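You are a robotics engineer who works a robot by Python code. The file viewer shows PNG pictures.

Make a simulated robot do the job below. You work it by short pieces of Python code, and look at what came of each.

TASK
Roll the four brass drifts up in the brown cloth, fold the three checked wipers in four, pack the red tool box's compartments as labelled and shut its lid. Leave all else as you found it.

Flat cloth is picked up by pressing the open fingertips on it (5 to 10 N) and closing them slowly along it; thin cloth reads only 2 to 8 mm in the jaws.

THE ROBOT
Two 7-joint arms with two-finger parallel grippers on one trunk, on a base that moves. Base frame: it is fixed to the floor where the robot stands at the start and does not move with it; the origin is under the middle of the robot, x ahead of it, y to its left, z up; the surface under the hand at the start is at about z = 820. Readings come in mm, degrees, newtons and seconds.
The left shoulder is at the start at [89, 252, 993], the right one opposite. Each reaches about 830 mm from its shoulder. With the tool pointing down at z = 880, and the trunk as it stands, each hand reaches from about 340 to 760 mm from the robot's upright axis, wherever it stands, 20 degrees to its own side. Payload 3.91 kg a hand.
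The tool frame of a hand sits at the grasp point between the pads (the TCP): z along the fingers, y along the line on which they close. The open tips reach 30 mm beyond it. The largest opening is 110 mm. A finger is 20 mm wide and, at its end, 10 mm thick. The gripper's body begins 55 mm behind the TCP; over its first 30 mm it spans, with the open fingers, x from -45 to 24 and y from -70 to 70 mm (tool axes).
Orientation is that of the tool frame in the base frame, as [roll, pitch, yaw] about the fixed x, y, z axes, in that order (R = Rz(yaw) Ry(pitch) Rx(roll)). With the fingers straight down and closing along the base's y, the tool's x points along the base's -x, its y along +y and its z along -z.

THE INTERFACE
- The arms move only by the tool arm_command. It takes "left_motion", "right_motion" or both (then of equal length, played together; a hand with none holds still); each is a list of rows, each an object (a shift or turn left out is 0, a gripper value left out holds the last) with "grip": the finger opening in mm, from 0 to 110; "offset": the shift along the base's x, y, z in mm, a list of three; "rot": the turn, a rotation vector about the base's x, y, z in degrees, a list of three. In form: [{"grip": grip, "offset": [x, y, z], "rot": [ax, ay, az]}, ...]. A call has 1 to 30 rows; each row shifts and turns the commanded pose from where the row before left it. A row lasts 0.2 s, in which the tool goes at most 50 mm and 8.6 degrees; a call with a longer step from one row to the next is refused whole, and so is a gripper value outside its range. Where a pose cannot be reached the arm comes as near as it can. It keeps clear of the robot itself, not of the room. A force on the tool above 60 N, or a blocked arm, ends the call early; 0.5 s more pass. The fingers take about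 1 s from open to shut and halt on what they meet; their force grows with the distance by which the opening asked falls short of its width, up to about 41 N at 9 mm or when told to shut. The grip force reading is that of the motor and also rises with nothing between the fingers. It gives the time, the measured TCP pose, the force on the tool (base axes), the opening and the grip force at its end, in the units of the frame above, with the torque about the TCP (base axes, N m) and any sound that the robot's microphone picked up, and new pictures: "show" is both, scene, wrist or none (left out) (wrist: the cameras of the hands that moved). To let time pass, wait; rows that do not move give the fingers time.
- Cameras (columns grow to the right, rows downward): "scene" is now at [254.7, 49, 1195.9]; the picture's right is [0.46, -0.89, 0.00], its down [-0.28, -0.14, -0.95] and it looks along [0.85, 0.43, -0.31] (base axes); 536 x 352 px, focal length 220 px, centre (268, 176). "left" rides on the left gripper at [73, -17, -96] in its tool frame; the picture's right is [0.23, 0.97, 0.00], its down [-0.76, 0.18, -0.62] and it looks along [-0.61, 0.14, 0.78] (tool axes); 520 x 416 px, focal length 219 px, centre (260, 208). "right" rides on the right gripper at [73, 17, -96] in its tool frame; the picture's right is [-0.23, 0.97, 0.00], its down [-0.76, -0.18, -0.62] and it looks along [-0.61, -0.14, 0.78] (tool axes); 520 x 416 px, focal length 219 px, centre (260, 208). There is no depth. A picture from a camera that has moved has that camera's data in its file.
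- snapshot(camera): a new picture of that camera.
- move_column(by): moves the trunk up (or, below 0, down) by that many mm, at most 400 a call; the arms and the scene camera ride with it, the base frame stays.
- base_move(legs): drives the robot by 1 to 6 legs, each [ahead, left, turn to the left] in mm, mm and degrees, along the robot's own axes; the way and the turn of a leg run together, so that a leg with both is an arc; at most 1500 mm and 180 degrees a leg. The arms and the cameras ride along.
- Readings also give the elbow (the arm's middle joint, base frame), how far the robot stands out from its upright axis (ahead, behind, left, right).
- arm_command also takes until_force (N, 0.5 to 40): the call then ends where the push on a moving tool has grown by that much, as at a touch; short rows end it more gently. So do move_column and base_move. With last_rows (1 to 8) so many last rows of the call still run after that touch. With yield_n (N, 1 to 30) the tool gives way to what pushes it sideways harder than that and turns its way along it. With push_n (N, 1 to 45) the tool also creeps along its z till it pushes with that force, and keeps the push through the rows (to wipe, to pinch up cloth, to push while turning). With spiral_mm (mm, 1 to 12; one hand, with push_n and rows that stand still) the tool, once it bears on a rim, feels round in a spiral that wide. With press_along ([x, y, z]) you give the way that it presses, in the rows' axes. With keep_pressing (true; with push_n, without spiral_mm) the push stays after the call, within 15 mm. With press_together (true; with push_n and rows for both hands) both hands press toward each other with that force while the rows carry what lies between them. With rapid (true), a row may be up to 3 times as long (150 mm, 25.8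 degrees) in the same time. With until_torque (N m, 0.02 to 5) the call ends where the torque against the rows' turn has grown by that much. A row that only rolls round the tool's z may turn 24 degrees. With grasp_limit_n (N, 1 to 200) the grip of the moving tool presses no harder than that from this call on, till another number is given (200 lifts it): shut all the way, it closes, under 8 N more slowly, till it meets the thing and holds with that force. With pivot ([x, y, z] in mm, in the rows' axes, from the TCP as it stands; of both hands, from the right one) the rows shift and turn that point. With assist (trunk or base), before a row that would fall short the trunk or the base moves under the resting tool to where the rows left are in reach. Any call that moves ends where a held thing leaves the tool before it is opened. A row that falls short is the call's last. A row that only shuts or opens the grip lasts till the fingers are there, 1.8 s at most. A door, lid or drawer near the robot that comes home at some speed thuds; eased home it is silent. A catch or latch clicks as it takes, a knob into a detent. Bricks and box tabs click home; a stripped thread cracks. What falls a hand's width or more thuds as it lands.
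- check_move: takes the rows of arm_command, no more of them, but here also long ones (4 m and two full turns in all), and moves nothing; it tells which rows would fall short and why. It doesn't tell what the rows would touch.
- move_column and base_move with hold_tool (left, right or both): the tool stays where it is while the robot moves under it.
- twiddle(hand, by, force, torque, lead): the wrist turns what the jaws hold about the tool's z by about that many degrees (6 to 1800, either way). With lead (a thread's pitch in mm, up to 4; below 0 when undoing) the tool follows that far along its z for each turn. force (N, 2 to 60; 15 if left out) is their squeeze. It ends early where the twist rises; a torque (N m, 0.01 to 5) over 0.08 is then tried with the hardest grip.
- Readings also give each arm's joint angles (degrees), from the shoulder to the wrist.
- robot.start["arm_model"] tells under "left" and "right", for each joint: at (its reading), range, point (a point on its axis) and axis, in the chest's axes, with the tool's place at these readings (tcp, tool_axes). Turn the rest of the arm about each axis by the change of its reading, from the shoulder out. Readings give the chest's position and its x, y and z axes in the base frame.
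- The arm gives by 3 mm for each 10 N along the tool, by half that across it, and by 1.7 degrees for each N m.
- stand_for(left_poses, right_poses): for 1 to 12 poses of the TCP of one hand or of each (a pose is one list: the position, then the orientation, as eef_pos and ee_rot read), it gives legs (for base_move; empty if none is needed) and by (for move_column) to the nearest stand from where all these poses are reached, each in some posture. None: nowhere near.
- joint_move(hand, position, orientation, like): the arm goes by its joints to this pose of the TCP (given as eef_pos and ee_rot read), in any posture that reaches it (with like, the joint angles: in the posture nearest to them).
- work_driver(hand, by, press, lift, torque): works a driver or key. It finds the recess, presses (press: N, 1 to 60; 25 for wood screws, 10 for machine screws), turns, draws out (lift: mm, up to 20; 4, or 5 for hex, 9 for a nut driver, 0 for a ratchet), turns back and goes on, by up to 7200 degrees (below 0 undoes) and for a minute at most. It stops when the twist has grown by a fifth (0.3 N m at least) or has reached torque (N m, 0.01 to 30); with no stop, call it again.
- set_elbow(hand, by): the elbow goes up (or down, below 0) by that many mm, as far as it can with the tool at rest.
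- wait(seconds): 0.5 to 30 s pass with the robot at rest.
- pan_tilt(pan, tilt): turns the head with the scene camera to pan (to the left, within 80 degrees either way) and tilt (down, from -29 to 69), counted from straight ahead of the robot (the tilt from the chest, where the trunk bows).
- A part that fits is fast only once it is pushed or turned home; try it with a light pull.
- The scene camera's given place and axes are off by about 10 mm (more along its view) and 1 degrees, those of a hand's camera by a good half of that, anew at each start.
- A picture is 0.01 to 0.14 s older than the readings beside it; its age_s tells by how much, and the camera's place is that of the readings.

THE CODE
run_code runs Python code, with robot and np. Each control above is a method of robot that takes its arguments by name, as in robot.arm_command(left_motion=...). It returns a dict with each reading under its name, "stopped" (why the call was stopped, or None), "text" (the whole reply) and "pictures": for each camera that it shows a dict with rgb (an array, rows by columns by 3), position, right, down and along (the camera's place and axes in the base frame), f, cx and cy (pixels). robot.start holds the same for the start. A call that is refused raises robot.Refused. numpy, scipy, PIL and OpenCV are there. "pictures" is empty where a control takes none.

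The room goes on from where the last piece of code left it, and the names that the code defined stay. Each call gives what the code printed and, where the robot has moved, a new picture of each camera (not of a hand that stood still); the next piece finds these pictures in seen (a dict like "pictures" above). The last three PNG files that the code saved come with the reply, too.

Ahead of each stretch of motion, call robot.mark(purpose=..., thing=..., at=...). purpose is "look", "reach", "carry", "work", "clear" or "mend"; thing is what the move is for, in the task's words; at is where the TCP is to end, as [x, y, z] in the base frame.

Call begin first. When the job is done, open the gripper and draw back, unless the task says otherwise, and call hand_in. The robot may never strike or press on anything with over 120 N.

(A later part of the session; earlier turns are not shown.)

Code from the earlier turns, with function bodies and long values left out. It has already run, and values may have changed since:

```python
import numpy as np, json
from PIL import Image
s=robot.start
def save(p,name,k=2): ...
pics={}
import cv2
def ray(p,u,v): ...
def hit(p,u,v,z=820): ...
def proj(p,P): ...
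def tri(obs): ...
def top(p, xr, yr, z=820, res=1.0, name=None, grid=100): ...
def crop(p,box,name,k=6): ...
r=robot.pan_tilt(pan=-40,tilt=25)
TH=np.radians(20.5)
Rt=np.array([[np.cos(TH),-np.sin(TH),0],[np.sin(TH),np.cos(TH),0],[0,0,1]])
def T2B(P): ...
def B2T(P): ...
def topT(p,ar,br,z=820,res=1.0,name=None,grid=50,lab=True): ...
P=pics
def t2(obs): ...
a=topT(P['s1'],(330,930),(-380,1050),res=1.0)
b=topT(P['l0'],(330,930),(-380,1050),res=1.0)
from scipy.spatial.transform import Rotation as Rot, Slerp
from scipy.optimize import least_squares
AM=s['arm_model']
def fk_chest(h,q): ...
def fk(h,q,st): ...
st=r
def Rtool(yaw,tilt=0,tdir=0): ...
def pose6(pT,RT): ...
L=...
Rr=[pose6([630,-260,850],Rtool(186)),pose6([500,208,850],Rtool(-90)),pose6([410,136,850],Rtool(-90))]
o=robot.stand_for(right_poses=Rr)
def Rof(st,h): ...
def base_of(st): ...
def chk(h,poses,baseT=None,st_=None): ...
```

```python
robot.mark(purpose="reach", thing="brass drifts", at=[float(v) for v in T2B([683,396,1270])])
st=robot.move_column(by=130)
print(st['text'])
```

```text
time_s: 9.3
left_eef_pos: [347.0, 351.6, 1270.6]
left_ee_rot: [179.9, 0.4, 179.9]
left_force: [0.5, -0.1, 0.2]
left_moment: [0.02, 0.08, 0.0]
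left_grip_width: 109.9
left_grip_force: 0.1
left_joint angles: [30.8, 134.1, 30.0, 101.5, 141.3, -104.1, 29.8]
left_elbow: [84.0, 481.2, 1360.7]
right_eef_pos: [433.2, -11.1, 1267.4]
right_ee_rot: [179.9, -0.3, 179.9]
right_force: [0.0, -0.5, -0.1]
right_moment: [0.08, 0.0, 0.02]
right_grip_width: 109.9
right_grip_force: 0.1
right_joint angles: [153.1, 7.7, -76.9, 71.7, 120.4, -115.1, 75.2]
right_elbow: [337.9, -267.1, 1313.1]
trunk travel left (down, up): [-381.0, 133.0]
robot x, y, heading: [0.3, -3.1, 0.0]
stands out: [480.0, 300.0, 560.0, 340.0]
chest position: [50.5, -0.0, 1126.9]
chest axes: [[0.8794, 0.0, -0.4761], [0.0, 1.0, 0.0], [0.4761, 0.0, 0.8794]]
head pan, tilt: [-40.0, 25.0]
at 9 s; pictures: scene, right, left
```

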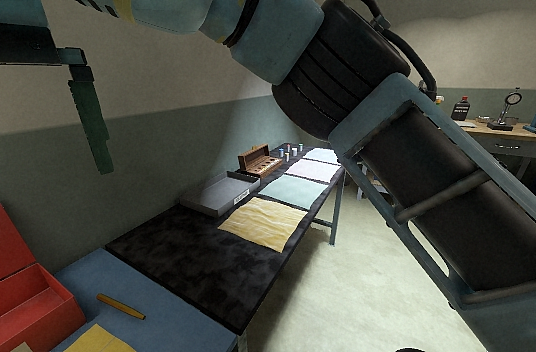

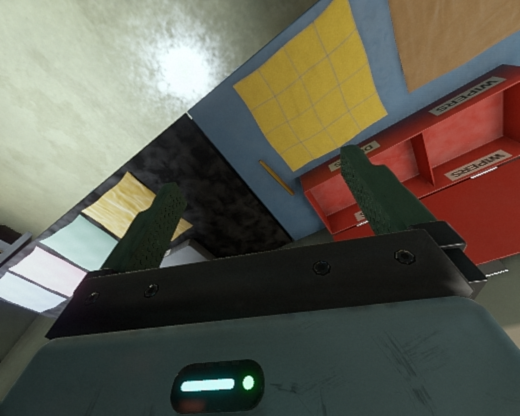

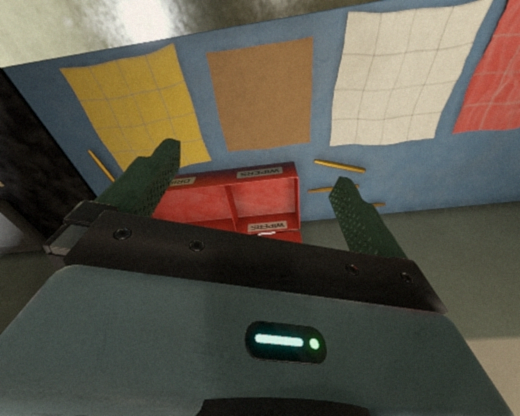

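```python
P['l1']=seen['left'];P['r1']=seen['right'];P['s4']=seen['scene']
robot.mark(purpose="look", thing="room between base and bench", at=[347,351.6,1270.6])
st=robot.pan_tilt(pan=0,tilt=55)
print(st['text'][-120:])
P['s5']=st['pictures']['scene']; save(P['s5'],'s5.png',2)
print({k:v for k,v in P['s5'].items() if k!='rgb'})
```

```text
-0.1, 1126.9]
chest axes: [[0.8795, 0.0, -0.4759], [0.0, 1.0, 0.0], [0.4759, 0.0, 0.8795]]
head pan, tilt: [-1.7, 53.6]
{'position': array([ 204. ,   -2.4, 1268.3]), 'right': array([-0., -1.,  0.]), 'down': array([-0.8,  0. , -0.6]), 'along': array([ 0.6, -0. , -0.8]), 'f': 219.9, 'cx': 268.0, 'cy': 176.0, 'age_s': 0.023}
at 11 s; pictures: scene, s5.png
```

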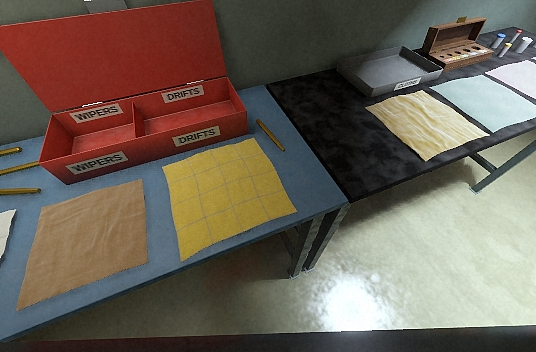

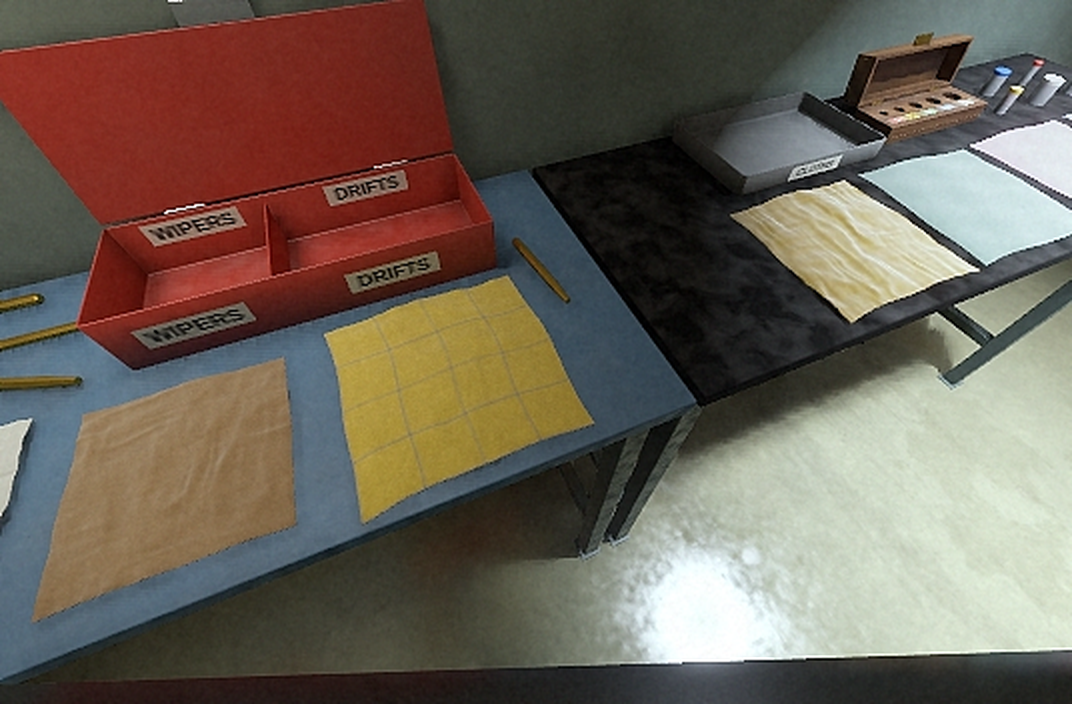

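```python
def ik(h,pB,RB,st_,q0=None,n=30,seed=0,wq=0.0):
    rg=np.array(AM[h]['range']);rng=np.random.default_rng(seed);sols=[]
    starts=[np.array(q0,float)] if q0 is not None else [rng.uniform(rg[:,0],rg[:,1]) for _ in range(n)]
    for q_ in starts:
        q_=np.clip(q_,rg[:,0]+1e-3,rg[:,1]-1e-3)
        def f(q):
            p,R,_=fk(h,q,st_)
            return np.r_[p-pB,3*Rot.from_matrix(R@RB.T).as_rotvec(degrees=True),(wq if wq else 0.002)*(q-q_)]
        o=least_squares(f,q_,bounds=(rg[:,0],rg[:,1]),max_nfev=100)
        e=np.linalg.norm(o.fun[:6])
        sols.append((e,o.x,np.min(np.minimum(o.x-rg[:,0],rg[:,1]-o.x)),fk(h,o.x,st_)[2][3]))
    return sols
def emu(pT,RT,bT):
    Rz=Rot.from_euler('z',bT[2],degrees=True).as_matrix()
    return Rz.T@(np.array(pT,float)-[bT[0],bT[1],0]),Rz.T@RT
st0=dict(st)
bT=(100,208,0)
for h,pT,RT in [('left',[683,396,850],Rtool(70)),('left',[825,474,850],Rtool(90,25,0)),('left',[500,208,850],Rtool(90)),('left',[410,280,850],Rtool(90)),('right',[630,-260,850],Rtool(186)),('right',[410,136,850],Rtool(-90))]:
    so=[x for x in ik(h,*emu(pT,RT,bT),st0,n=12) if x[0]<1]
    so.sort(key=lambda x:-x[2]);print(h,pT,len(so))
    for x in so[:3]: print('   ',x[1],round(x[2]),x[3])
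print('rim FL',t2([('s0',306,479),('s1',405,335),('s2',693,402),('l0',613,420),('s5',78,324),('l1',599,351)]))
print('rim FR',t2([('s0',736,503),('s1',830,398),('r0',628,453),('s3',90,517),('s5',493,221),('r1',620,400)]))
print('rim BL',t2([('s0',376,411),('s1',464,281),('s2',768,360),('s5',102,230),('l1',603,459)]))
print('rim BR',t2([('s0',696,425),('s1',796,317),('s3',14,450),('s5',456,155),('r1',668,471)]))
print('lid TL',t2([('s0',375,285),('s1',464,149),('s2',813,226),('s5',-2,50)]))
print('lid TR',t2([('s0',702,291),('s1',835,162),('s5',423,-2)]))
a=topT(P['s5'],(330,930),(-380,650),z=826,res=1.0)
b=topT(P['l1'],(330,930),(-380,650),z=826,res=1.0)
Image.fromarray(np.vstack([a,b])).save('t1.png')
```

```text
left [683, 396, 850] 4
    [ 118.6   31.  -103.8   81.4  -87.8   76.4  120.1] 39 [ 368.2  398.3 1111. ]
    [  85.    23.4  -48.3   81.4 -126.   108.2  110.6] 7 [341.4 363.3 961. ]
    [  84.2   22.6  -46.7   81.4   52.5 -109.1  -70.1] 6 [340.4 359.8 956.9]
left [825, 474, 850] 7
    [ 96.1  27.2 -62.1  59.9  52.7 -71.9 -61.7] 43 [ 358.2  380.6 1013.3]
    [ 117.6   28.9 -108.1   59.9  -96.4   52.7  126.9] 39 [ 372.9  387.8 1103.9]
    [ 84.8  17.3 -31.1  59.9  29.4 -82.1 -73.8] 33 [350.5 336.1 960.2]
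left [500, 208, 850] 2
    [  82.5   10.2  -66.5  108.3   58.7 -113.5   -6.1] 2 [344.1 283.7 932. ]
    [ 159.8  -17.5 -147.   108.4  -33.3   26.   155.1] 0 [ 318.8  135.9 1305.2]
left [410, 280, 850] 5
    [ 143.4   12.  -128.8  133.   -92.8   49.7 -156.6] 11 [ 375.3  298.1 1240. ]
    [ 125.6   22.2 -112.9  133.   -99.    70.8 -159.1] 11 [ 385.4  352.2 1145.8]
    [  98.4   26.9  -87.9  133.  -107.9   96.9 -165.3] 7 [ 360.   375.5 1012.1]
right [630, -260, 850] 9
    [ 97.8  64.2 -74.2  84.   81.5 -86.2  12.9] 29 [ 230.7 -539.1 1064.8]
    [  71.2   53.3  -30.4   84.    61.3 -103.9    7. ] 11 [ 230.1 -509.9  980.1]
    [124.7 -12.3 112.6  84.  -98.9 -69.7 -74.9] 11 [ 398.2 -208.3 1142.3]
right [410, 136, 850] 5
    [ 125.6   22.2 -112.8  132.9  -99.    70.8 -159.1] 11 [ 385.4 -352.3 1145.4]
    [ 142.4   12.7 -127.8  132.9  -93.2   51.1 -156.7] 11 [ 376.8 -302.4 1234.4]
    [  98.4   26.8  -87.9  132.9 -107.9   96.9 -165.3] 7 [ 360.  -375.4 1012.1]
rim FL (array([664.3, 274.8, 895. ]), [array([-0.3,  0.2]), array([-0.6,  0.1]), array([ 0.3, -0.6]), array([0.3, 0.4]), array([0.5, 2. ]), array([-1.1,  1.5])])
rim FR (array([ 682.8, -207.7,  890.1]), [array([-2.9, -0. ]), array([-3.2, -0.6]), array([0.4, 4.4]), array([ 1. , -0.8]), array([-1. , -1.3]), array([-5.2, -3.4])])
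rim BL (array([850.8, 277.7, 894. ]), [array([ 0.1, -0.2]), array([-0.2,  0. ]), array([-2., -0.]), array([ 1. , -0.6]), array([-0.9,  0.4])])
rim BR (array([ 840.8, -202.6,  904.1]), [array([-0.9, -0.4]), array([-1.2,  0.2]), array([0.2, 0.1]), array([-0.9, -1.4]), array([-2.8, -0.5])])
lid TL (array([ 879. ,  263.4, 1087.2]), [array([2.2, 0.1]), array([ 2.8, -0.2]), array([2. , 0.5]), array([-11.7,   2.1])])
lid TR (array([ 867.4, -198.6, 1090.2]), [array([ 0.1, -0.1]), array([0.1, 0.2]), array([-0.3, -0.1])])
at 11 s; pictures: t1.png
```

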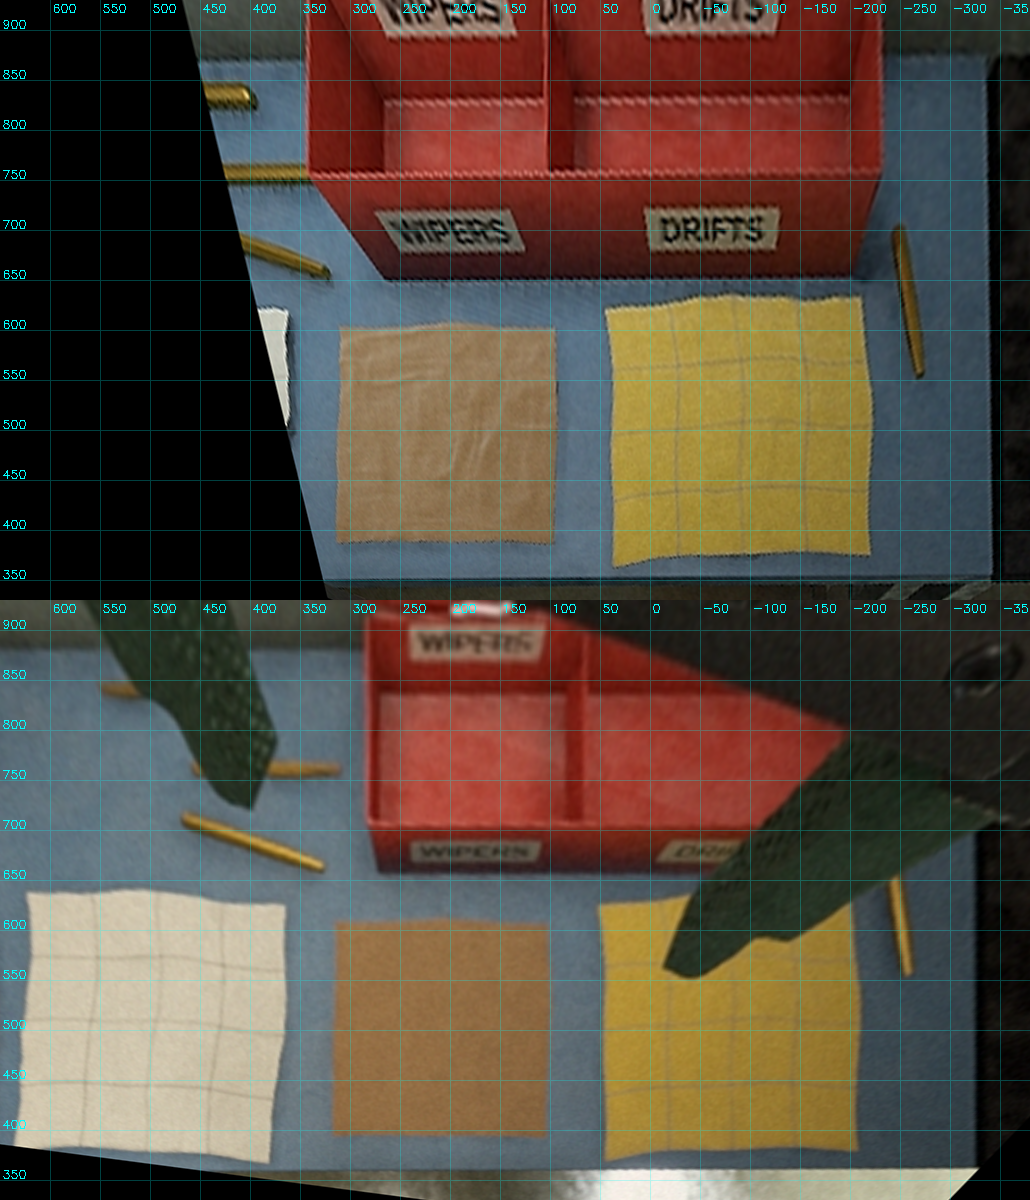

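```python
def leg_to(a,b,hd,st_):
    o,Rb=base_of(st_); h0=st_['robot x, y, heading'][2]
    d=Rb.T@(T2B([a,b,0])-o); th=np.radians(hd+20.5-h0)
    if abs(th)>1e-3:
        V=np.array([[np.sin(th),-(1-np.cos(th))],[1-np.cos(th),np.sin(th)]])/th; v=np.linalg.solve(V,d[:2])
    else: v=d[:2]
    return [float(v[0]),float(v[1]),float(np.degrees(th))]
def brief(st_):
    out=[f"t={st_['time_s']} stopped={st_['stopped']}"]
    for h in ['left','right']:
        R=Rt.T@Rof(st_,h)
        out.append(f"{h}: T={B2T(st_[h+'_eef_pos'])} x={np.round(R[:,0],2).tolist()} z={np.round(R[:,2],2).tolist()} F={B2T(st_[h+'_force'])} M={st_[h+'_moment']} w={st_[h+'_grip_width']} gf={st_[h+'_grip_force']} q={st_[h+'_joint angles']} elb={B2T(st_[h+'_elbow'])}")
    x,y,hd=st_['robot x, y, heading'];out.append(f"baseT={B2T([x,y,0])[:2]} hd={hd-20.5:.1f} chestz={st_['chest position'][2]}")
    known=('time_s','left_','right_','trunk travel','robot x','stands out','chest ','head pan')
    out+= [l for l in st_['text'].split('\n') if not l.startswith(known)]
    print('\n'.join(out))
def mark(purpose,thing,pT): robot.mark(purpose=purpose,thing=thing,at=[float(v) for v in T2B(pT)])
lg=leg_to(50,212,0,st);print(lg)
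mark('reach','brass drifts',[683,396,1270])
st=robot.base_move(legs=[lg]);brief(st)
P['s6']=st['pictures']['scene']; save(P['s6'],'s6.png',2)
topT(P['s6'],(330,930),(-380,950),z=826,res=1.0,name='t1.png')
```

```text
[11.815131257604902, 221.89782402680618, 20.5]
t=13.7 stopped=None
left: T=[ 400.   563.9 1271.4] x=[-1.0, 0.01, -0.01] z=[0.01, 0.0, -1.0] F=[-0.   0.2  0.1] M=[-0.02, -0.01, 0.0] w=109.9 gf=0.0 q=[30.9, 134.1, 30.1, 101.4, 141.4, -104.2, 29.8] elb=[ 136.7  694.  1361. ]
right: T=[ 483.4  200.8 1268.1] x=[-1.0, 0.01, 0.0] z=[-0.0, 0.0, -1.0] F=[ 0.1 -0.  -0.1] M=[0.02, 0.0, 0.0] w=109.9 gf=0.1 q=[153.2, 7.7, -76.8, 71.7, 120.4, -115.1, 75.2] elb=[ 387.3  -55.1 1314. ]
baseT=[ 51.6 214.2] hd=-0.3 chestz=1127.2
at 14 s; pictures: scene, right, left, s6.png, t1.png
```

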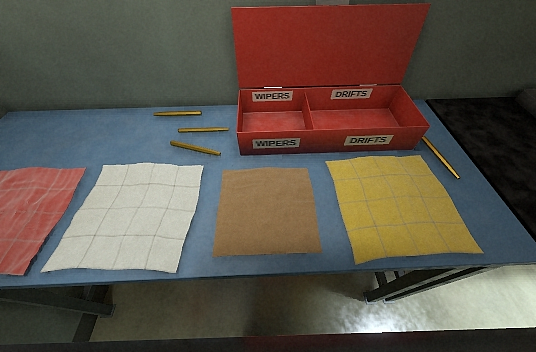

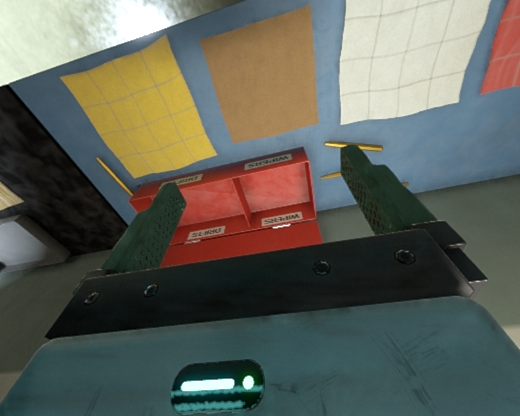

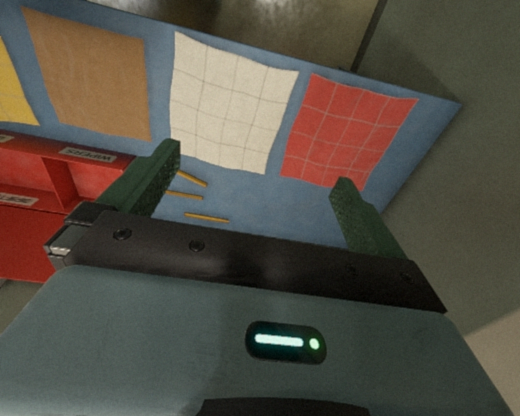

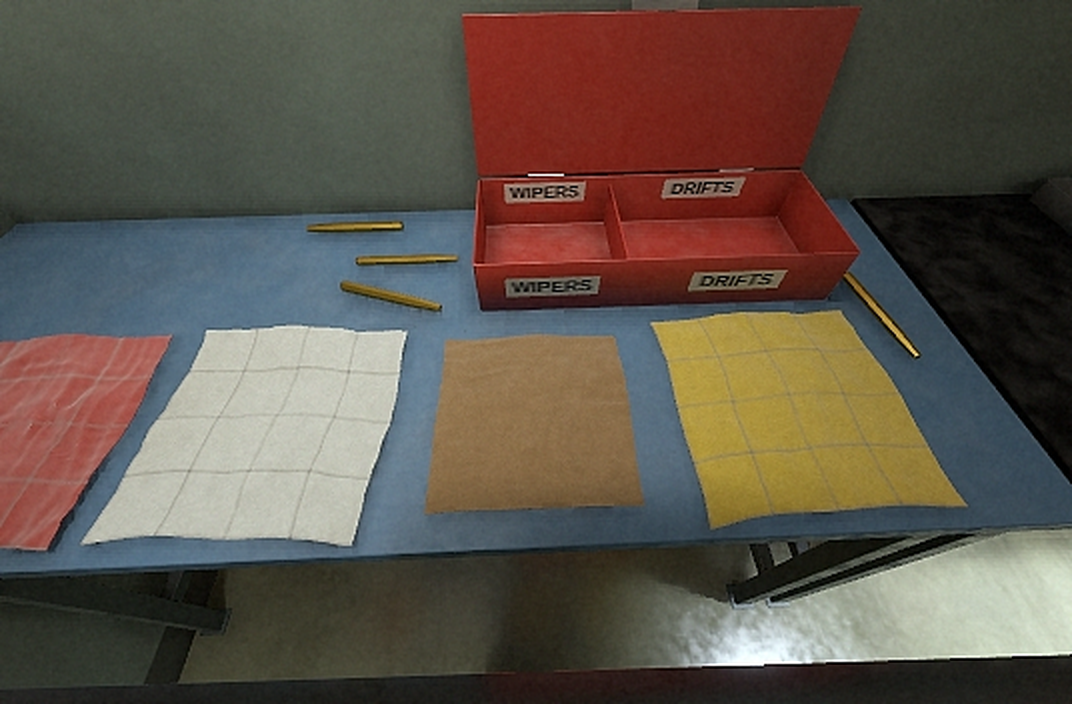

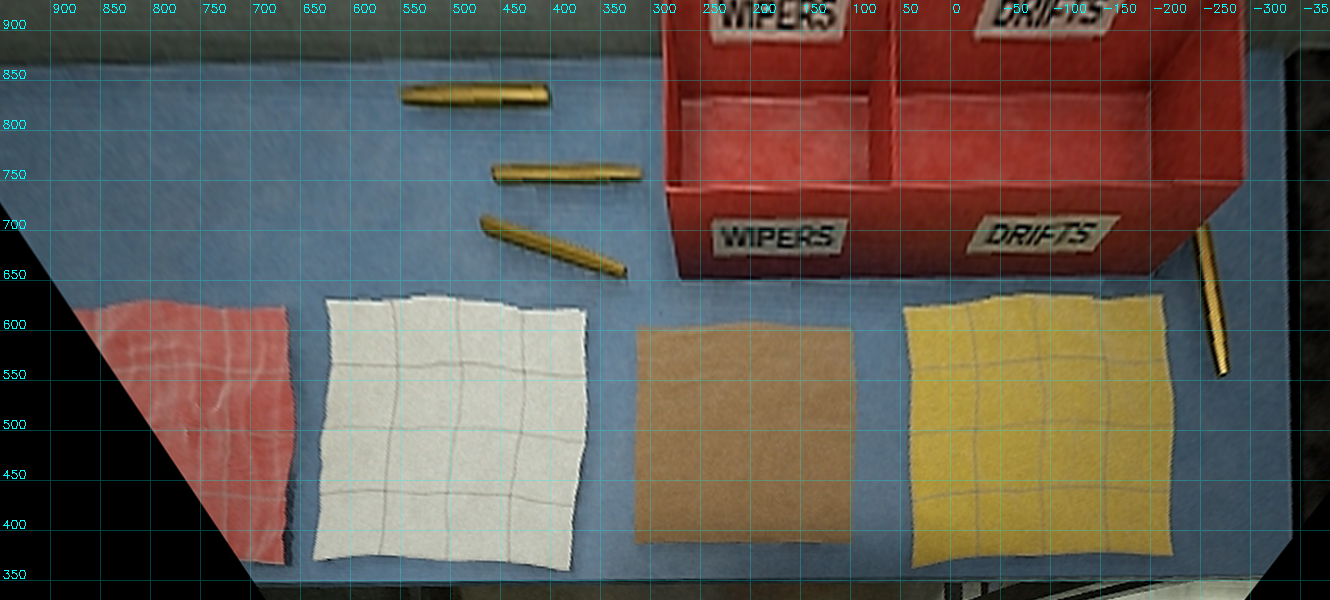

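```python
P['l2']=seen['left'];P['r2']=seen['right']
def overlay(p,segs,name=None,k=2,box=None,col=(0,255,255)):
    im=cv2.resize(p['rgb'],None,fx=k,fy=k,interpolation=cv2.INTER_CUBIC)
    for sg in segs:
        uv,w=proj(p,np.array(sg))
        if (w>1).all(): cv2.polylines(im,[np.round((uv*k-0.5)*16).astype(np.int32)],False,col,1,cv2.LINE_AA,4)
    if box: im=im[box[1]*k:box[3]*k,box[0]*k:box[2]*k]
    if name: Image.fromarray(im).save(name)
    return im
def fingers(st_,h):
    p=np.array(st_[h+'_eef_pos']);R=Rof(st_,h);w=st_[h+'_grip_width']/2;out=[]
    for sg in (1,-1):
        out.append([p+R@np.array(v) for v in [(10,sg*w,30),(-10,sg*w,30),(-10,sg*(w+10),30),(10,sg*(w+10),30),(10,sg*w,30)]])
        for x in (10,-10): out.append([p+R@np.array(v) for v in [(x,sg*w,30),(x,sg*w,-30)]])
        out.append([p+R@np.array(v) for v in [(10,sg*(w+10),30),(10,sg*(w+10),0)]])
    return out
a=overlay(P['l2'],fingers(st,'left'),k=4,box=(90,120,420,270));b=overlay(P['r2'],fingers(st,'right'),k=4,box=(100,120,430,270))
Image.fromarray(np.vstack([a,b])).save('f.png')
save(P['l2'],'l2.png');save(P['r2'],'r2.png')
```

```text
at 14 s; pictures: f.png, l2.png, r2.png
```

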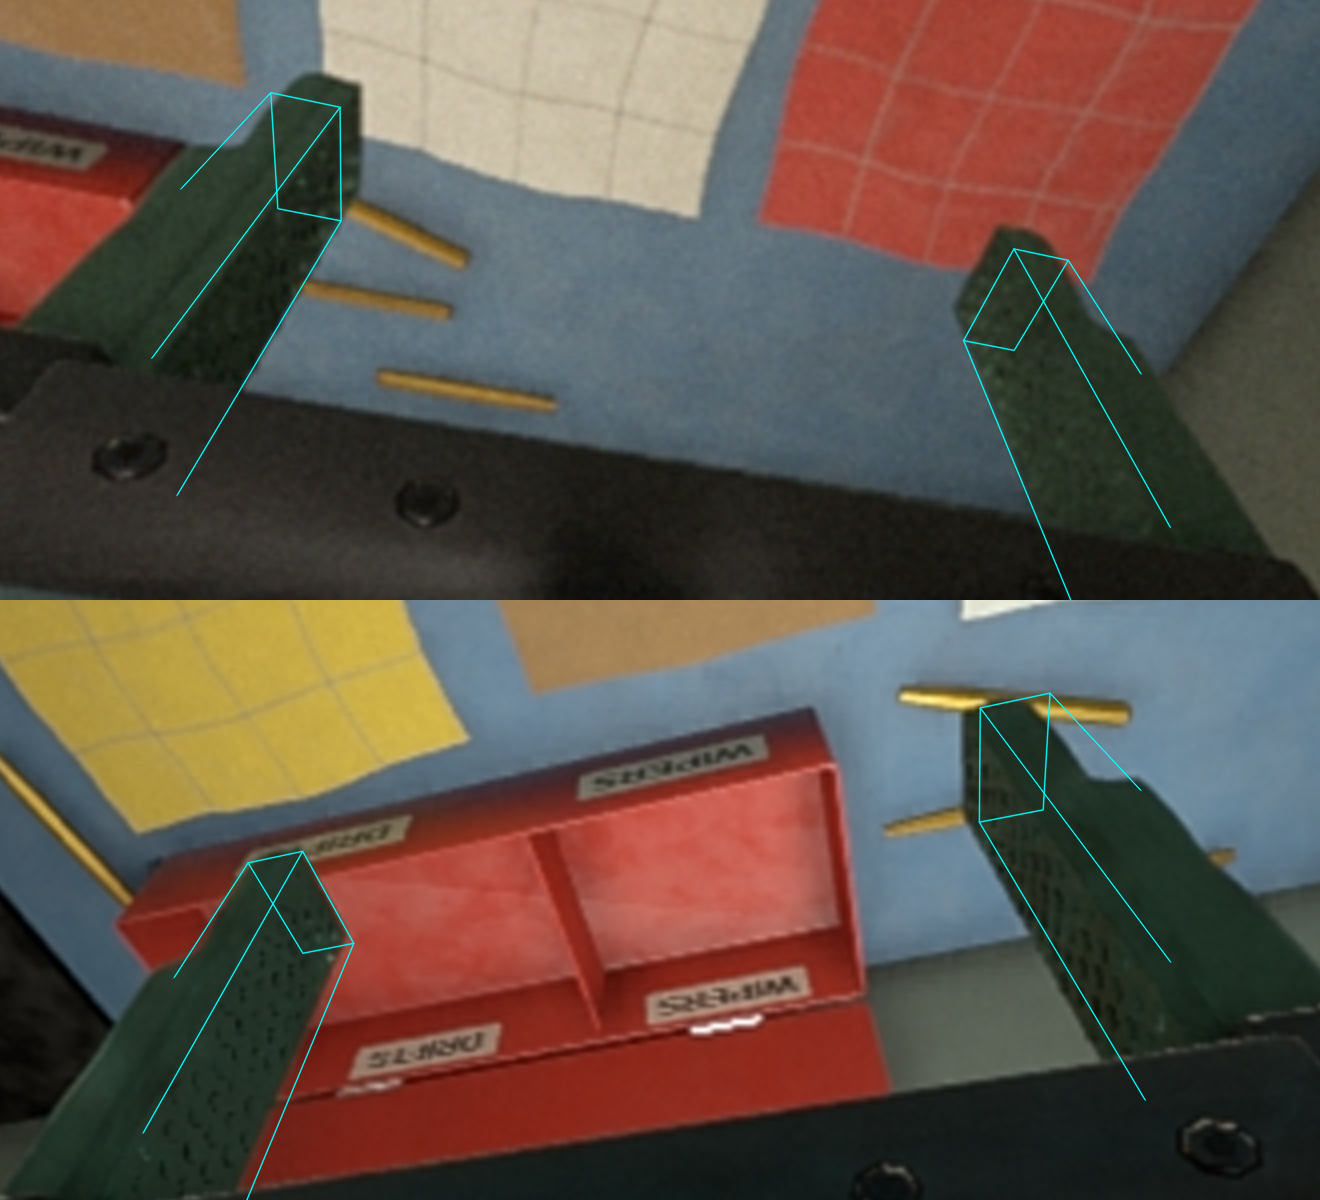

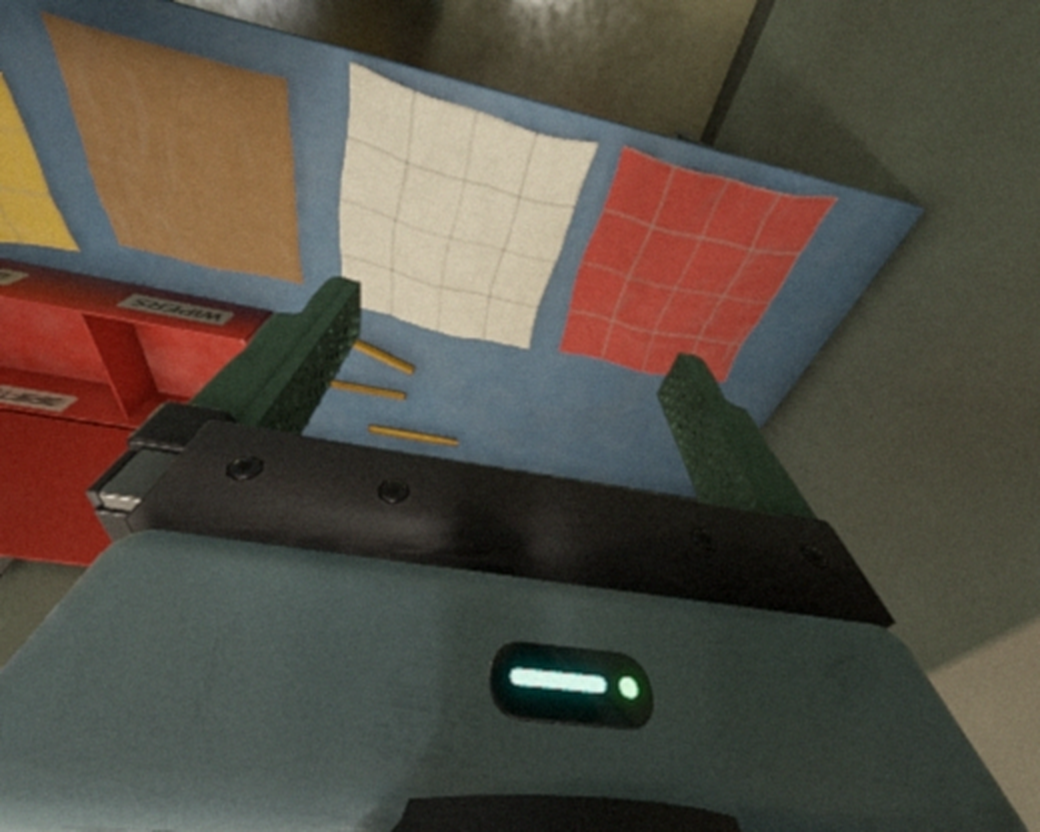

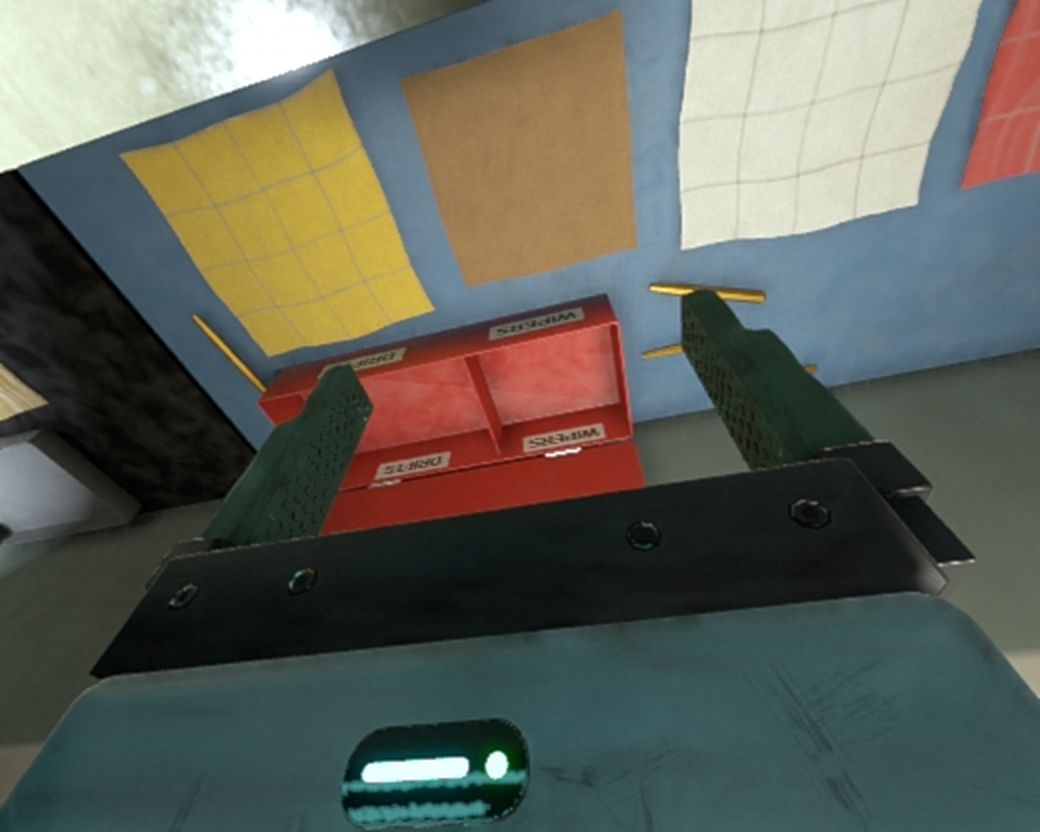

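```python
OBS={'s6':dict(Yfl=(651,322),Yfr=(840,310),Ynl=(711,530),Ynr=(967,506),Bfl=(445,339),Bfr=(615,336),Bnl=(425,514),Bnr=(644,505),Wfl=(205,330),Wfr=(408,331),Wnl=(81,545),Wnr=(354,546),Rfr=(172,335),Rnr=(51,550),xFL=(473,264),xFR=(860,253),xBL=(478,178),xBR=(801,170),xbFL=(480,310),xTL=(463,14),xTR=(861,7)),
'l2':dict(Bnr=(45,13),Bnl=(287,78),Bfl=(301,283),Bfr=(119,244),Yfl=(79,251),Wnr=(351,63),Wnl=(598,143),Wfl=(529,349),Rnr=(623,146),Rnl=(837,198),Rfr=(560,350),Rfl=(722,383)),
'r2':dict(Ynr=(120,154),Ynl=(332,70),Yfl=(434,309),Yfr=(268,356),Bnr=(400,80),Bnl=(621,10),Bfl=(637,246),Bfr=(467,286),Wfr=(681,250),Wfl=(918,204),Rfr=(961,190),xFL=(619,322),xBL=(633,437),xFR=(258,402),xbFL=(607,294)),
'l0':dict(Ynr=(9,159),Ynl=(296,95),Yfl=(403,373),Bnr=(382,119),Bnl=(656,78),Bfl=(641,332),Bfr=(442,352),Wnr=(752,12),Wfr=(689,340),Wfl=(943,322),Rfr=(989,313),xFL=(613,420),xbFL=(599,375)),
'r0':dict(Ynr=(452,200),Yfr=(599,398),Yfl=(837,267),Bfr=(895,215),xFR=(628,453)),
's5':dict(Yfl=(324,333),Yfr=(509,276),Ynl=(363,523),Ynr=(594,424),Bfl=(84,414),Bfr=(284,358),Bnl=(33,622),Bnr=(296,526),Wfr=(33,419),xFL=(78,324),xFR=(493,221),xBL=(102,230),xBR=(456,155),xbFL=(134,368)),
's1':dict(Yfl=(571,434),Yfr=(820,475),Ynl=(498,693),Bfl=(363,403),Bfr=(524,437),Bnl=(208,551),Bnr=(432,629),Wfl=(192,353),Wfr=(335,389),Wnr=(117,556),Rfl=(46,330),Rfr=(168,353),xFL=(405,335),xFR=(830,398),xBL=(464,281),xBR=(796,317),xTL=(464,149),xTR=(835,162),xbFL=(414,388)),
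's2':dict(Bfl=(637,452),Bfr=(813,564),Bnl=(497,535),Wfl=(512,362),Wfr=(614,429),Wnl=(369,408),Wnr=(441,507),Rfl=(433,320),Rfr=(497,357),Rnl=(314,351),Rnr=(359,400),Yfl=(884,590),xFL=(693,402),xBL=(768,360),xTL=(813,226),xbFL=(688,455))}
def corr(p,c):
    M=np.stack([p['right'],p['down'],p['along']],1); M2=M@Rot.from_rotvec(np.radians(c[3:6])).as_matrix()
    q=dict(p);q['position']=np.array(p['position'])+M@c[:3];q['right'],q['down'],q['along']=M2.T;return q
names=sorted({n for o in OBS.values() for n in o})
X0=np.array([tri([(P[k],o[n][0]/2,o[n][1]/2) for k,o in OBS.items() if n in o])[0] for n in names])
stF=dict(st)
FING={'l':('l2','left',[((1,-1),(180.25,141.5)),((-1,-1),(180,167.5)),((1,1),(340,176.5)),((-1,1),(328.25,196.75))]),
      'r':('r2','right',[((1,-1),(175,185.5)),((-1,-1),(187,205.75)),((1,1),(340.5,148)),((-1,1),(341.25,173.75))])}
def resid(v):
    C={'s':v[0:6],'l':v[6:12],'r':v[12:18]};hw=v[18];zc=v[19];X=v[20:].reshape(-1,3);out=[]
    for k,o in OBS.items():
        q=corr(P[k],C[k[0]]);idx=[names.index(n) for n in o]
        out.append(((proj(q,X[idx])[0]-np.array(list(o.values()))/2)/0.7).ravel())
    for c,(k,h,ls) in FING.items():
        q=corr(P[k],C[c]);p=np.array(stF[h+'_eef_pos']);R=Rof(stF,h)
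        for (sx,sy),uv in ls: out.append((proj(q,p+R@np.array([sx*hw,sy*55,30]))[0]-uv)/1.0)
    out+= [C['s'][:3]/8,C['s'][3:]/1,C['l'][:3]/4,C['l'][3:]/.6,C['r'][:3]/4,C['r'][3:]/.6,[(hw-9.5)/1]]
    out.append([(X[i,2]-zc)/1.5 for i,n in enumerate(names) if n[0]!='x'])
    return np.concatenate([np.ravel(x) for x in out])
o=least_squares(resid,np.r_[np.zeros(18),9.5,822,X0.ravel()],loss='soft_l1')
v=o.x;CC={'scene':v[0:6],'left':v[6:12],'right':v[12:18]}
with np.printoptions(precision=2): print(CC,v[18:20],np.sqrt(np.mean(o.fun**2)))
PT={n:B2T(x) for n,x in zip(names,v[20:].reshape(-1,3))}
for n in names: print(n,PT[n])
def cam(name,p=None): return corr(seen[name] if p is None else p,CC[name])
Q={k:corr(p,CC[{'s':'scene','l':'left','r':'right'}[k[0]]]) for k,p in P.items()}
ims=[topT(Q[k],(630,890),(290,580),z=v[19]+5,res=0.5) for k in ['s6','l2','l1','r2']]
Image.fromarray(np.vstack([np.hstack(ims[:2]),np.hstack(ims[2:])])).save('t1.png')
ims=[topT(Q[k],(520,740),(-330,-180),z=v[19]+5,res=0.5) for k in ['s5','r0','r1','r2']]
Image.fromarray(np.hstack(ims)).save('t2.png')
```

```text
{'scene': array([ 0.1 ,  1.96,  4.07,  0.29, -0.3 , -0.09]), 'left': array([-0.57,  6.38, -6.04,  0.45,  0.12, -0.55]), 'right': array([ 2.34, -0.19, -3.01, -0.34, -0.25, -0.21])} [  9.34 820.12] 0.602359621719378
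Bfl [609.5 316.3 820. ]
Bfr [608.1  99.4 819.8]
Bnl [391.4 317.6 819.1]
Bnr [391.5 100.1 818.9]
Rfl [622.2 930.6 820.8]
Rfr [629.5 674.3 819.9]
Rnl [360.2 928.2 819.7]
Rnr [368.1 668.  820.2]
Wfl [634.7 631.4 821.6]
Wfr [625.1 368.9 820. ]
Wnl [371.7 641.2 820.2]
Wnr [362.5 382.2 822.7]
Yfl [629.   48.2 820.3]
Yfr [ 642.  -211.3  820. ]
Ynl [368.3  38.3 818.9]
Ynr [ 380.1 -219.4  821.1]
xBL [846.  278.3 897.9]
xBR [ 853.6 -203.7  897.2]
xFL [665.2 276.3 895.6]
xFR [ 666.  -201.5  899.7]
xTL [ 885.2  277.4 1086.2]
xTR [ 891.8 -199.7 1086.1]
xbFL [663.4 274.4 815.1]
at 14 s; pictures: t1.png, t2.png
```

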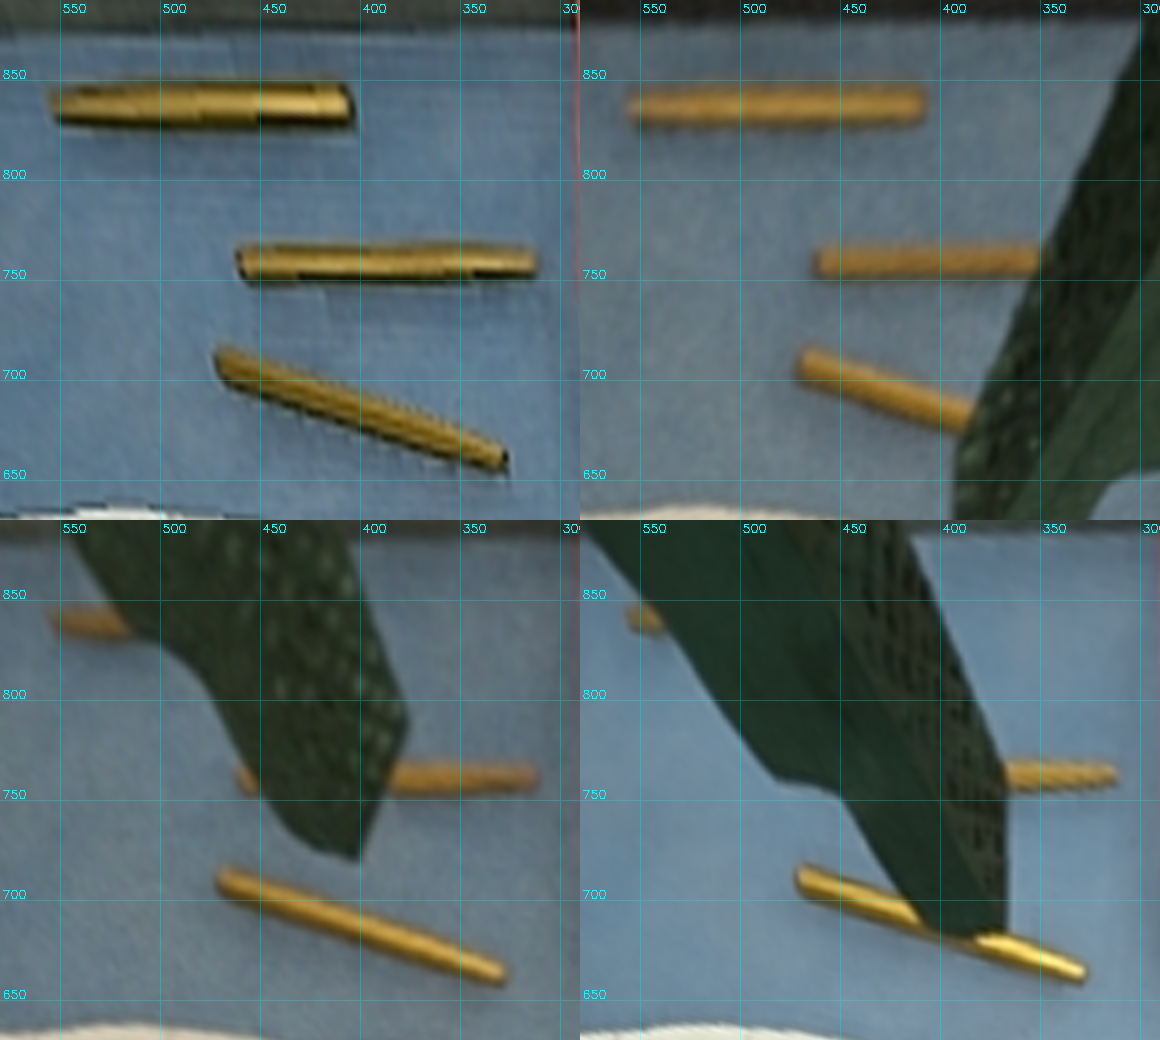

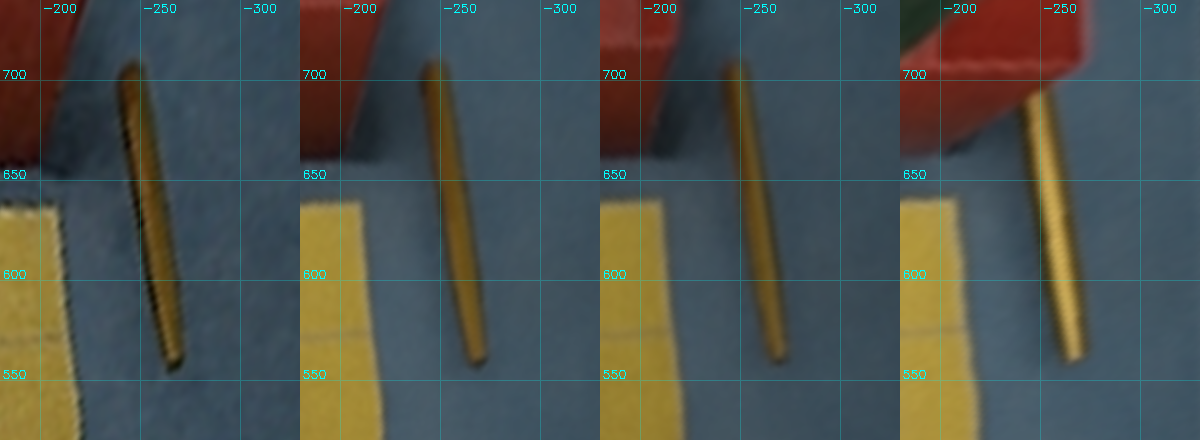

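```python
from scipy.interpolate import PchipInterpolator
def curT(h,st_=None):
    st_=st_ or st; return B2T(st_[h+'_eef_pos']),Rt.T@Rof(st_,h)
GR={'left':110.,'right':110.}
def path(h,wps,v=45,w=8.0,blend=40,acc=18,start=None,n=None,g0=None,vend=None):
    """wps: list of (p,R,grip) in the table frame (R or grip None: as before). Returns absolute poses, one a row."""
    p0,R0=start if start is not None else curT(h)
    ps=[np.array(p0,float)];Rs=[R0];gs=[GR[h] if g0 is None else g0]
    for q in wps:
        ps.append(np.array(q[0],float));Rs.append(Rs[-1] if len(q)<2 or q[1] is None else q[1]);gs.append(gs[-1] if len(q)<3 or q[2] is None else q[2])
    ps=np.array(ps);rot=Rot.from_matrix(Rs)
    ang=np.degrees((rot[1:]*rot[:-1].inv()).magnitude());d=np.linalg.norm(np.diff(ps,axis=0),axis=1)
    L=np.maximum(np.maximum(d,ang*v/w),1e-3);S=np.r_[0,np.cumsum(L)]
    sl=Slerp(S,rot)
    def at(s_):
        p=np.array([np.interp(s_,S,ps[:,k]) for k in range(3)])
        for i in range(1,len(S)-1):
            b=min(blend,L[i-1]*0.5,L[i]*0.5)
            if abs(s_-S[i])<b:
                t=(s_-S[i]+b)/(2*b);A=ps[i]+(ps[i-1]-ps[i])*b/L[i-1];B=ps[i]+(ps[i+1]-ps[i])*b/L[i]
                p=(1-t)**2*A+2*t*(1-t)*ps[i]+t*t*B
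        return p
    N=1
    while True:
        i=np.arange(N);sp=np.minimum(v,np.minimum(acc*(i+0.7),acc*(N-1-i+0.5) if vend is None else vend+acc*(N-1-i)))
        if sp.sum()>=S[-1] and (n is None or N>=n): break
        N+=1
    ss=np.clip(np.cumsum(sp)/sp.sum()*S[-1],0,S[-1])
    return [(at(x),sl(x).as_matrix(),float(np.interp(x,S,gs))) for x in ss]
def hold(tr,n,g=None): return [(tr[-1][0],tr[-1][1],tr[-1][2] if g is None else g)]*n
def here(h,g=None): p,R=curT(h);return [(p,R,GR[h] if g is None else g)]
def torows(h,tr):
    p,R=curT(h);rows=[];g=GR[h]
    for P_,R_,g_ in tr:
        row={'offset':[round(float(x),2) for x in T2B(P_-p)],'rot':[round(float(x),3) for x in T2B(Rot.from_matrix(R_@R.T).as_rotvec(degrees=True))]}
        if abs(g_-g)>1e-6: row['grip']=round(float(g_),1)
        rows.append(row);p,R,g=P_,R_,g_
    return rows
def mk(left=None,right=None):
    n=max(len(x) for x in (left,right) if x);a={}
    for h,tr in (('left',left),('right',right)):
        if tr: a[h+'_motion']=torows(h,tr+hold(tr,n-len(tr)))
    return a
def check(left=None,right=None):
    a=mk(left,right);t=robot.check_move(**a)['text'];print('rows',len(list(a.values())[0]),t);return t.startswith('every row')
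LOG=[]
def go(left=None,right=None,quiet=False,**kw):
    global st
    a=mk(left,right);st=robot.arm_command(**a,**kw);LOG.append(st)
    for h,tr in (('left',left),('right',right)):
        if tr: GR[h]=tr[-1][2]
    if not quiet: brief(st)
    return st
pT,RT=[672,403,950],Rtool(71.3)
e,q,m,el=ik('left',*emu(pT,RT,(51.6,214.2,-0.3)),st0,q0=[100,28,-80,72,75,-95,-60])[0];print(e,q,m,el)
mark('reach','first brass drift',pT)
p6=pose6(pT,RT)
st=robot.joint_move(hand='left',position=p6[:3],orientation=p6[3:],like=[float(x) for x in q]);brief(st)
```

```text
0.00010975584819371232 [ 111.3   26.7  -73.    71.3   79.4 -100.9  -65.7] 14.134108602434736 [ 376.9  375.7 1087.6]
t=19.0 stopped=None
left: T=[672.6 403.  949.6] x=[0.32, 0.95, 0.0] z=[-0.0, 0.0, -1.0] F=[0.3 0.3 0.2] M=[-0.05, 0.02, 0.0] w=109.9 gf=0.1 q=[111.0, 26.3, -72.7, 70.7, 79.0, -101.2, -65.9] elb=[ 430.7  586.4 1087.1]
right: T=[ 483.3  200.5 1268.1] x=[-1.0, 0.01, 0.0] z=[-0.0, 0.0, -1.0] F=[-0.1  0.   0.1] M=[0.0, -0.02, 0.01] w=109.9 gf=0.1 q=[153.1, 7.7, -76.9, 71.8, 120.4, -115.1, 75.3] elb=[ 387.3  -55.1 1314. ]
baseT=[ 51.5 214.3] hd=-0.3 chestz=1127.7
at 19 s; pictures: scene, left
```

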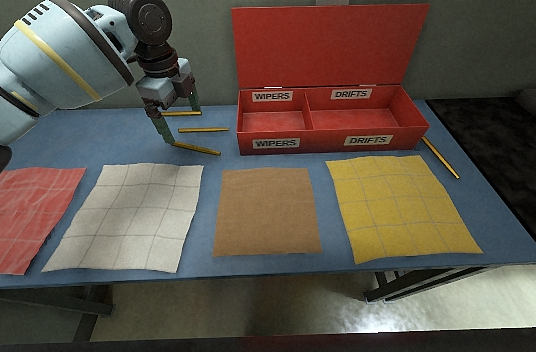

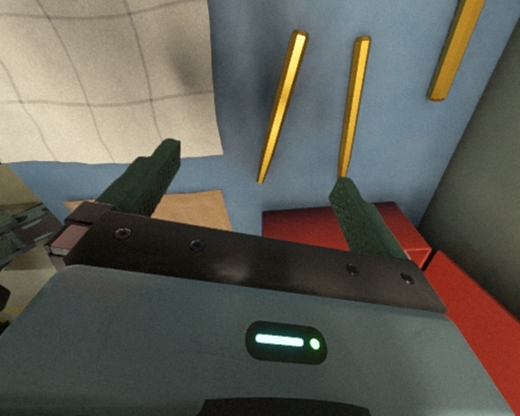

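```python
Q['l3']=cam('left')
crop(Q['l3'],(230,0,500,200),'c.png',4)
topT(Q['l3'],(630,910),(260,580),z=825,res=0.4,name='t1.png',grid=20)
tr_r=path('right',[([560,-60,1120],Rtool(184),70),([628,-258,935],Rtool(188.3),36)],v=48)
check(right=tr_r)
```

```text
rows 15 every row is in reach
at 19 s; pictures: scene, c.png, t1.png
```

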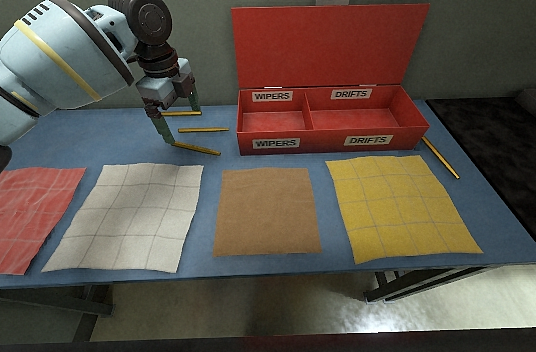

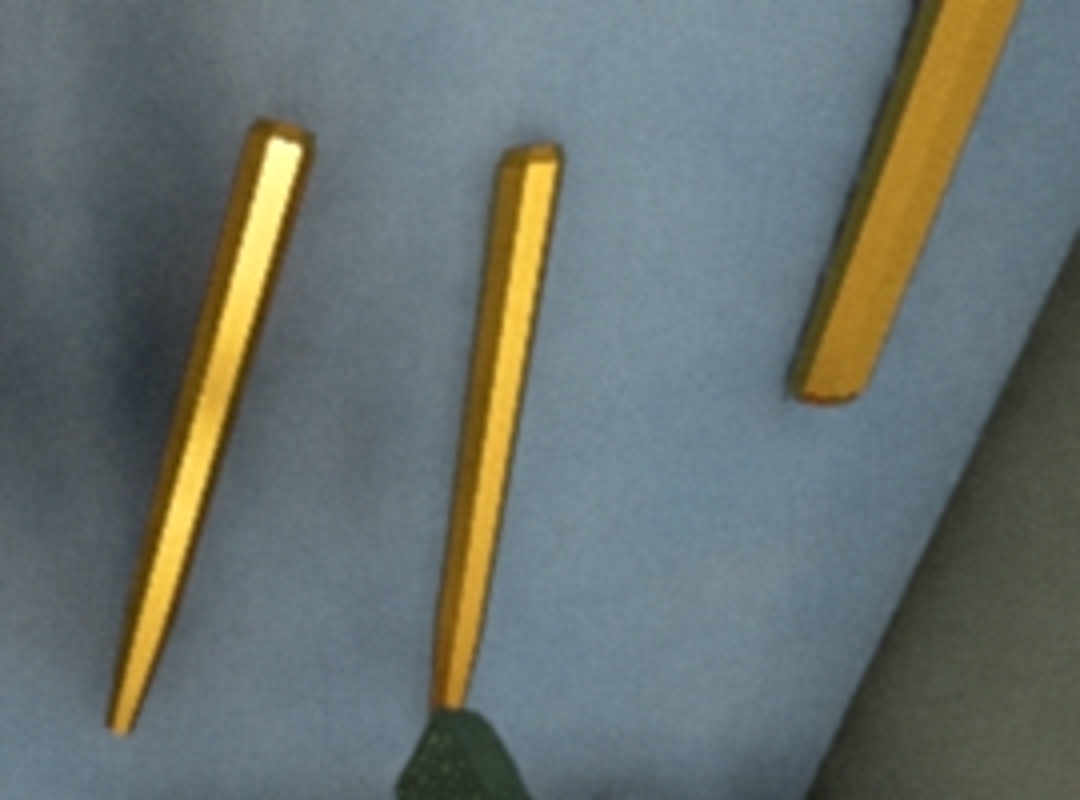

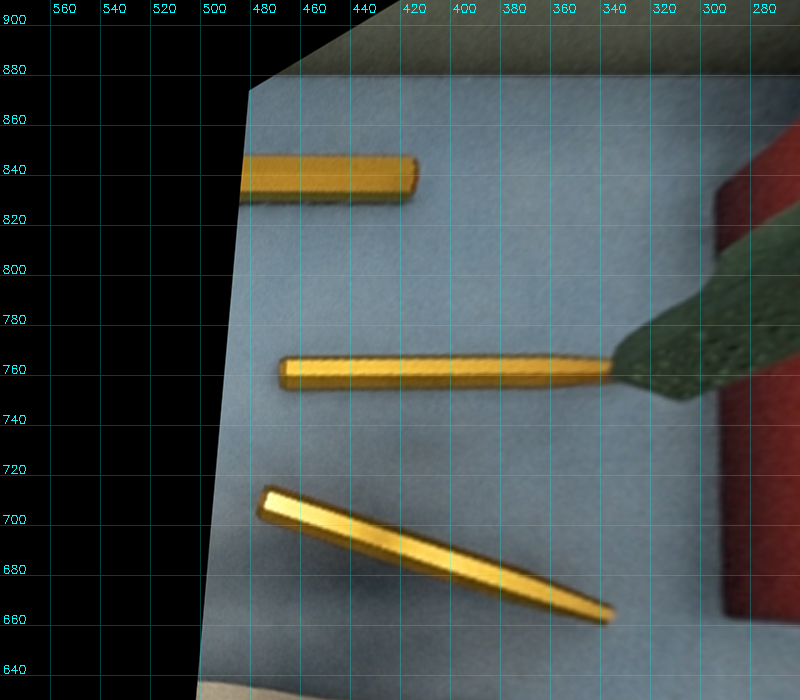

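```python
tr_l=path('left',[([686.5,404,900],None,40),([686.5,404,857],None,32)],v=20,acc=8,n=12)
mark('reach','brass drifts',[686.5,404,857])
go(left=tr_l,right=tr_r)
```

```text
t=22.4 stopped=None
left: T=[686.  403.9 858.2] x=[0.32, 0.95, 0.0] z=[-0.0, 0.0, -1.0] F=[ 0.2 -0.2  0.2] M=[0.01, 0.03, 0.0] w=32.3 gf=0.1 q=[104.2, 24.1, -75.6, 64.4, 74.6, -92.1, -69.8] elb=[ 428.7  573.  1045.9]
right: T=[ 628.3 -258.   934.1] x=[-0.99, -0.15, 0.0] z=[-0.0, 0.0, -1.0] F=[-0.  -0.1  0. ] M=[0.02, 0.01, 0.01] w=36.6 gf=0.1 q=[124.8, 56.5, -99.1, 70.6, 94.8, -87.7, 4.9] elb=[ 323.2 -300.2 1135.2]
baseT=[ 51.5 214.3] hd=-0.3 chestz=1126.3
left joints allow a turn about the tool's z of: [100.0, -250.0]
right joints allow a turn about the tool's z of: [160.0, -170.0]
at 22 s; pictures: scene, right, left
```

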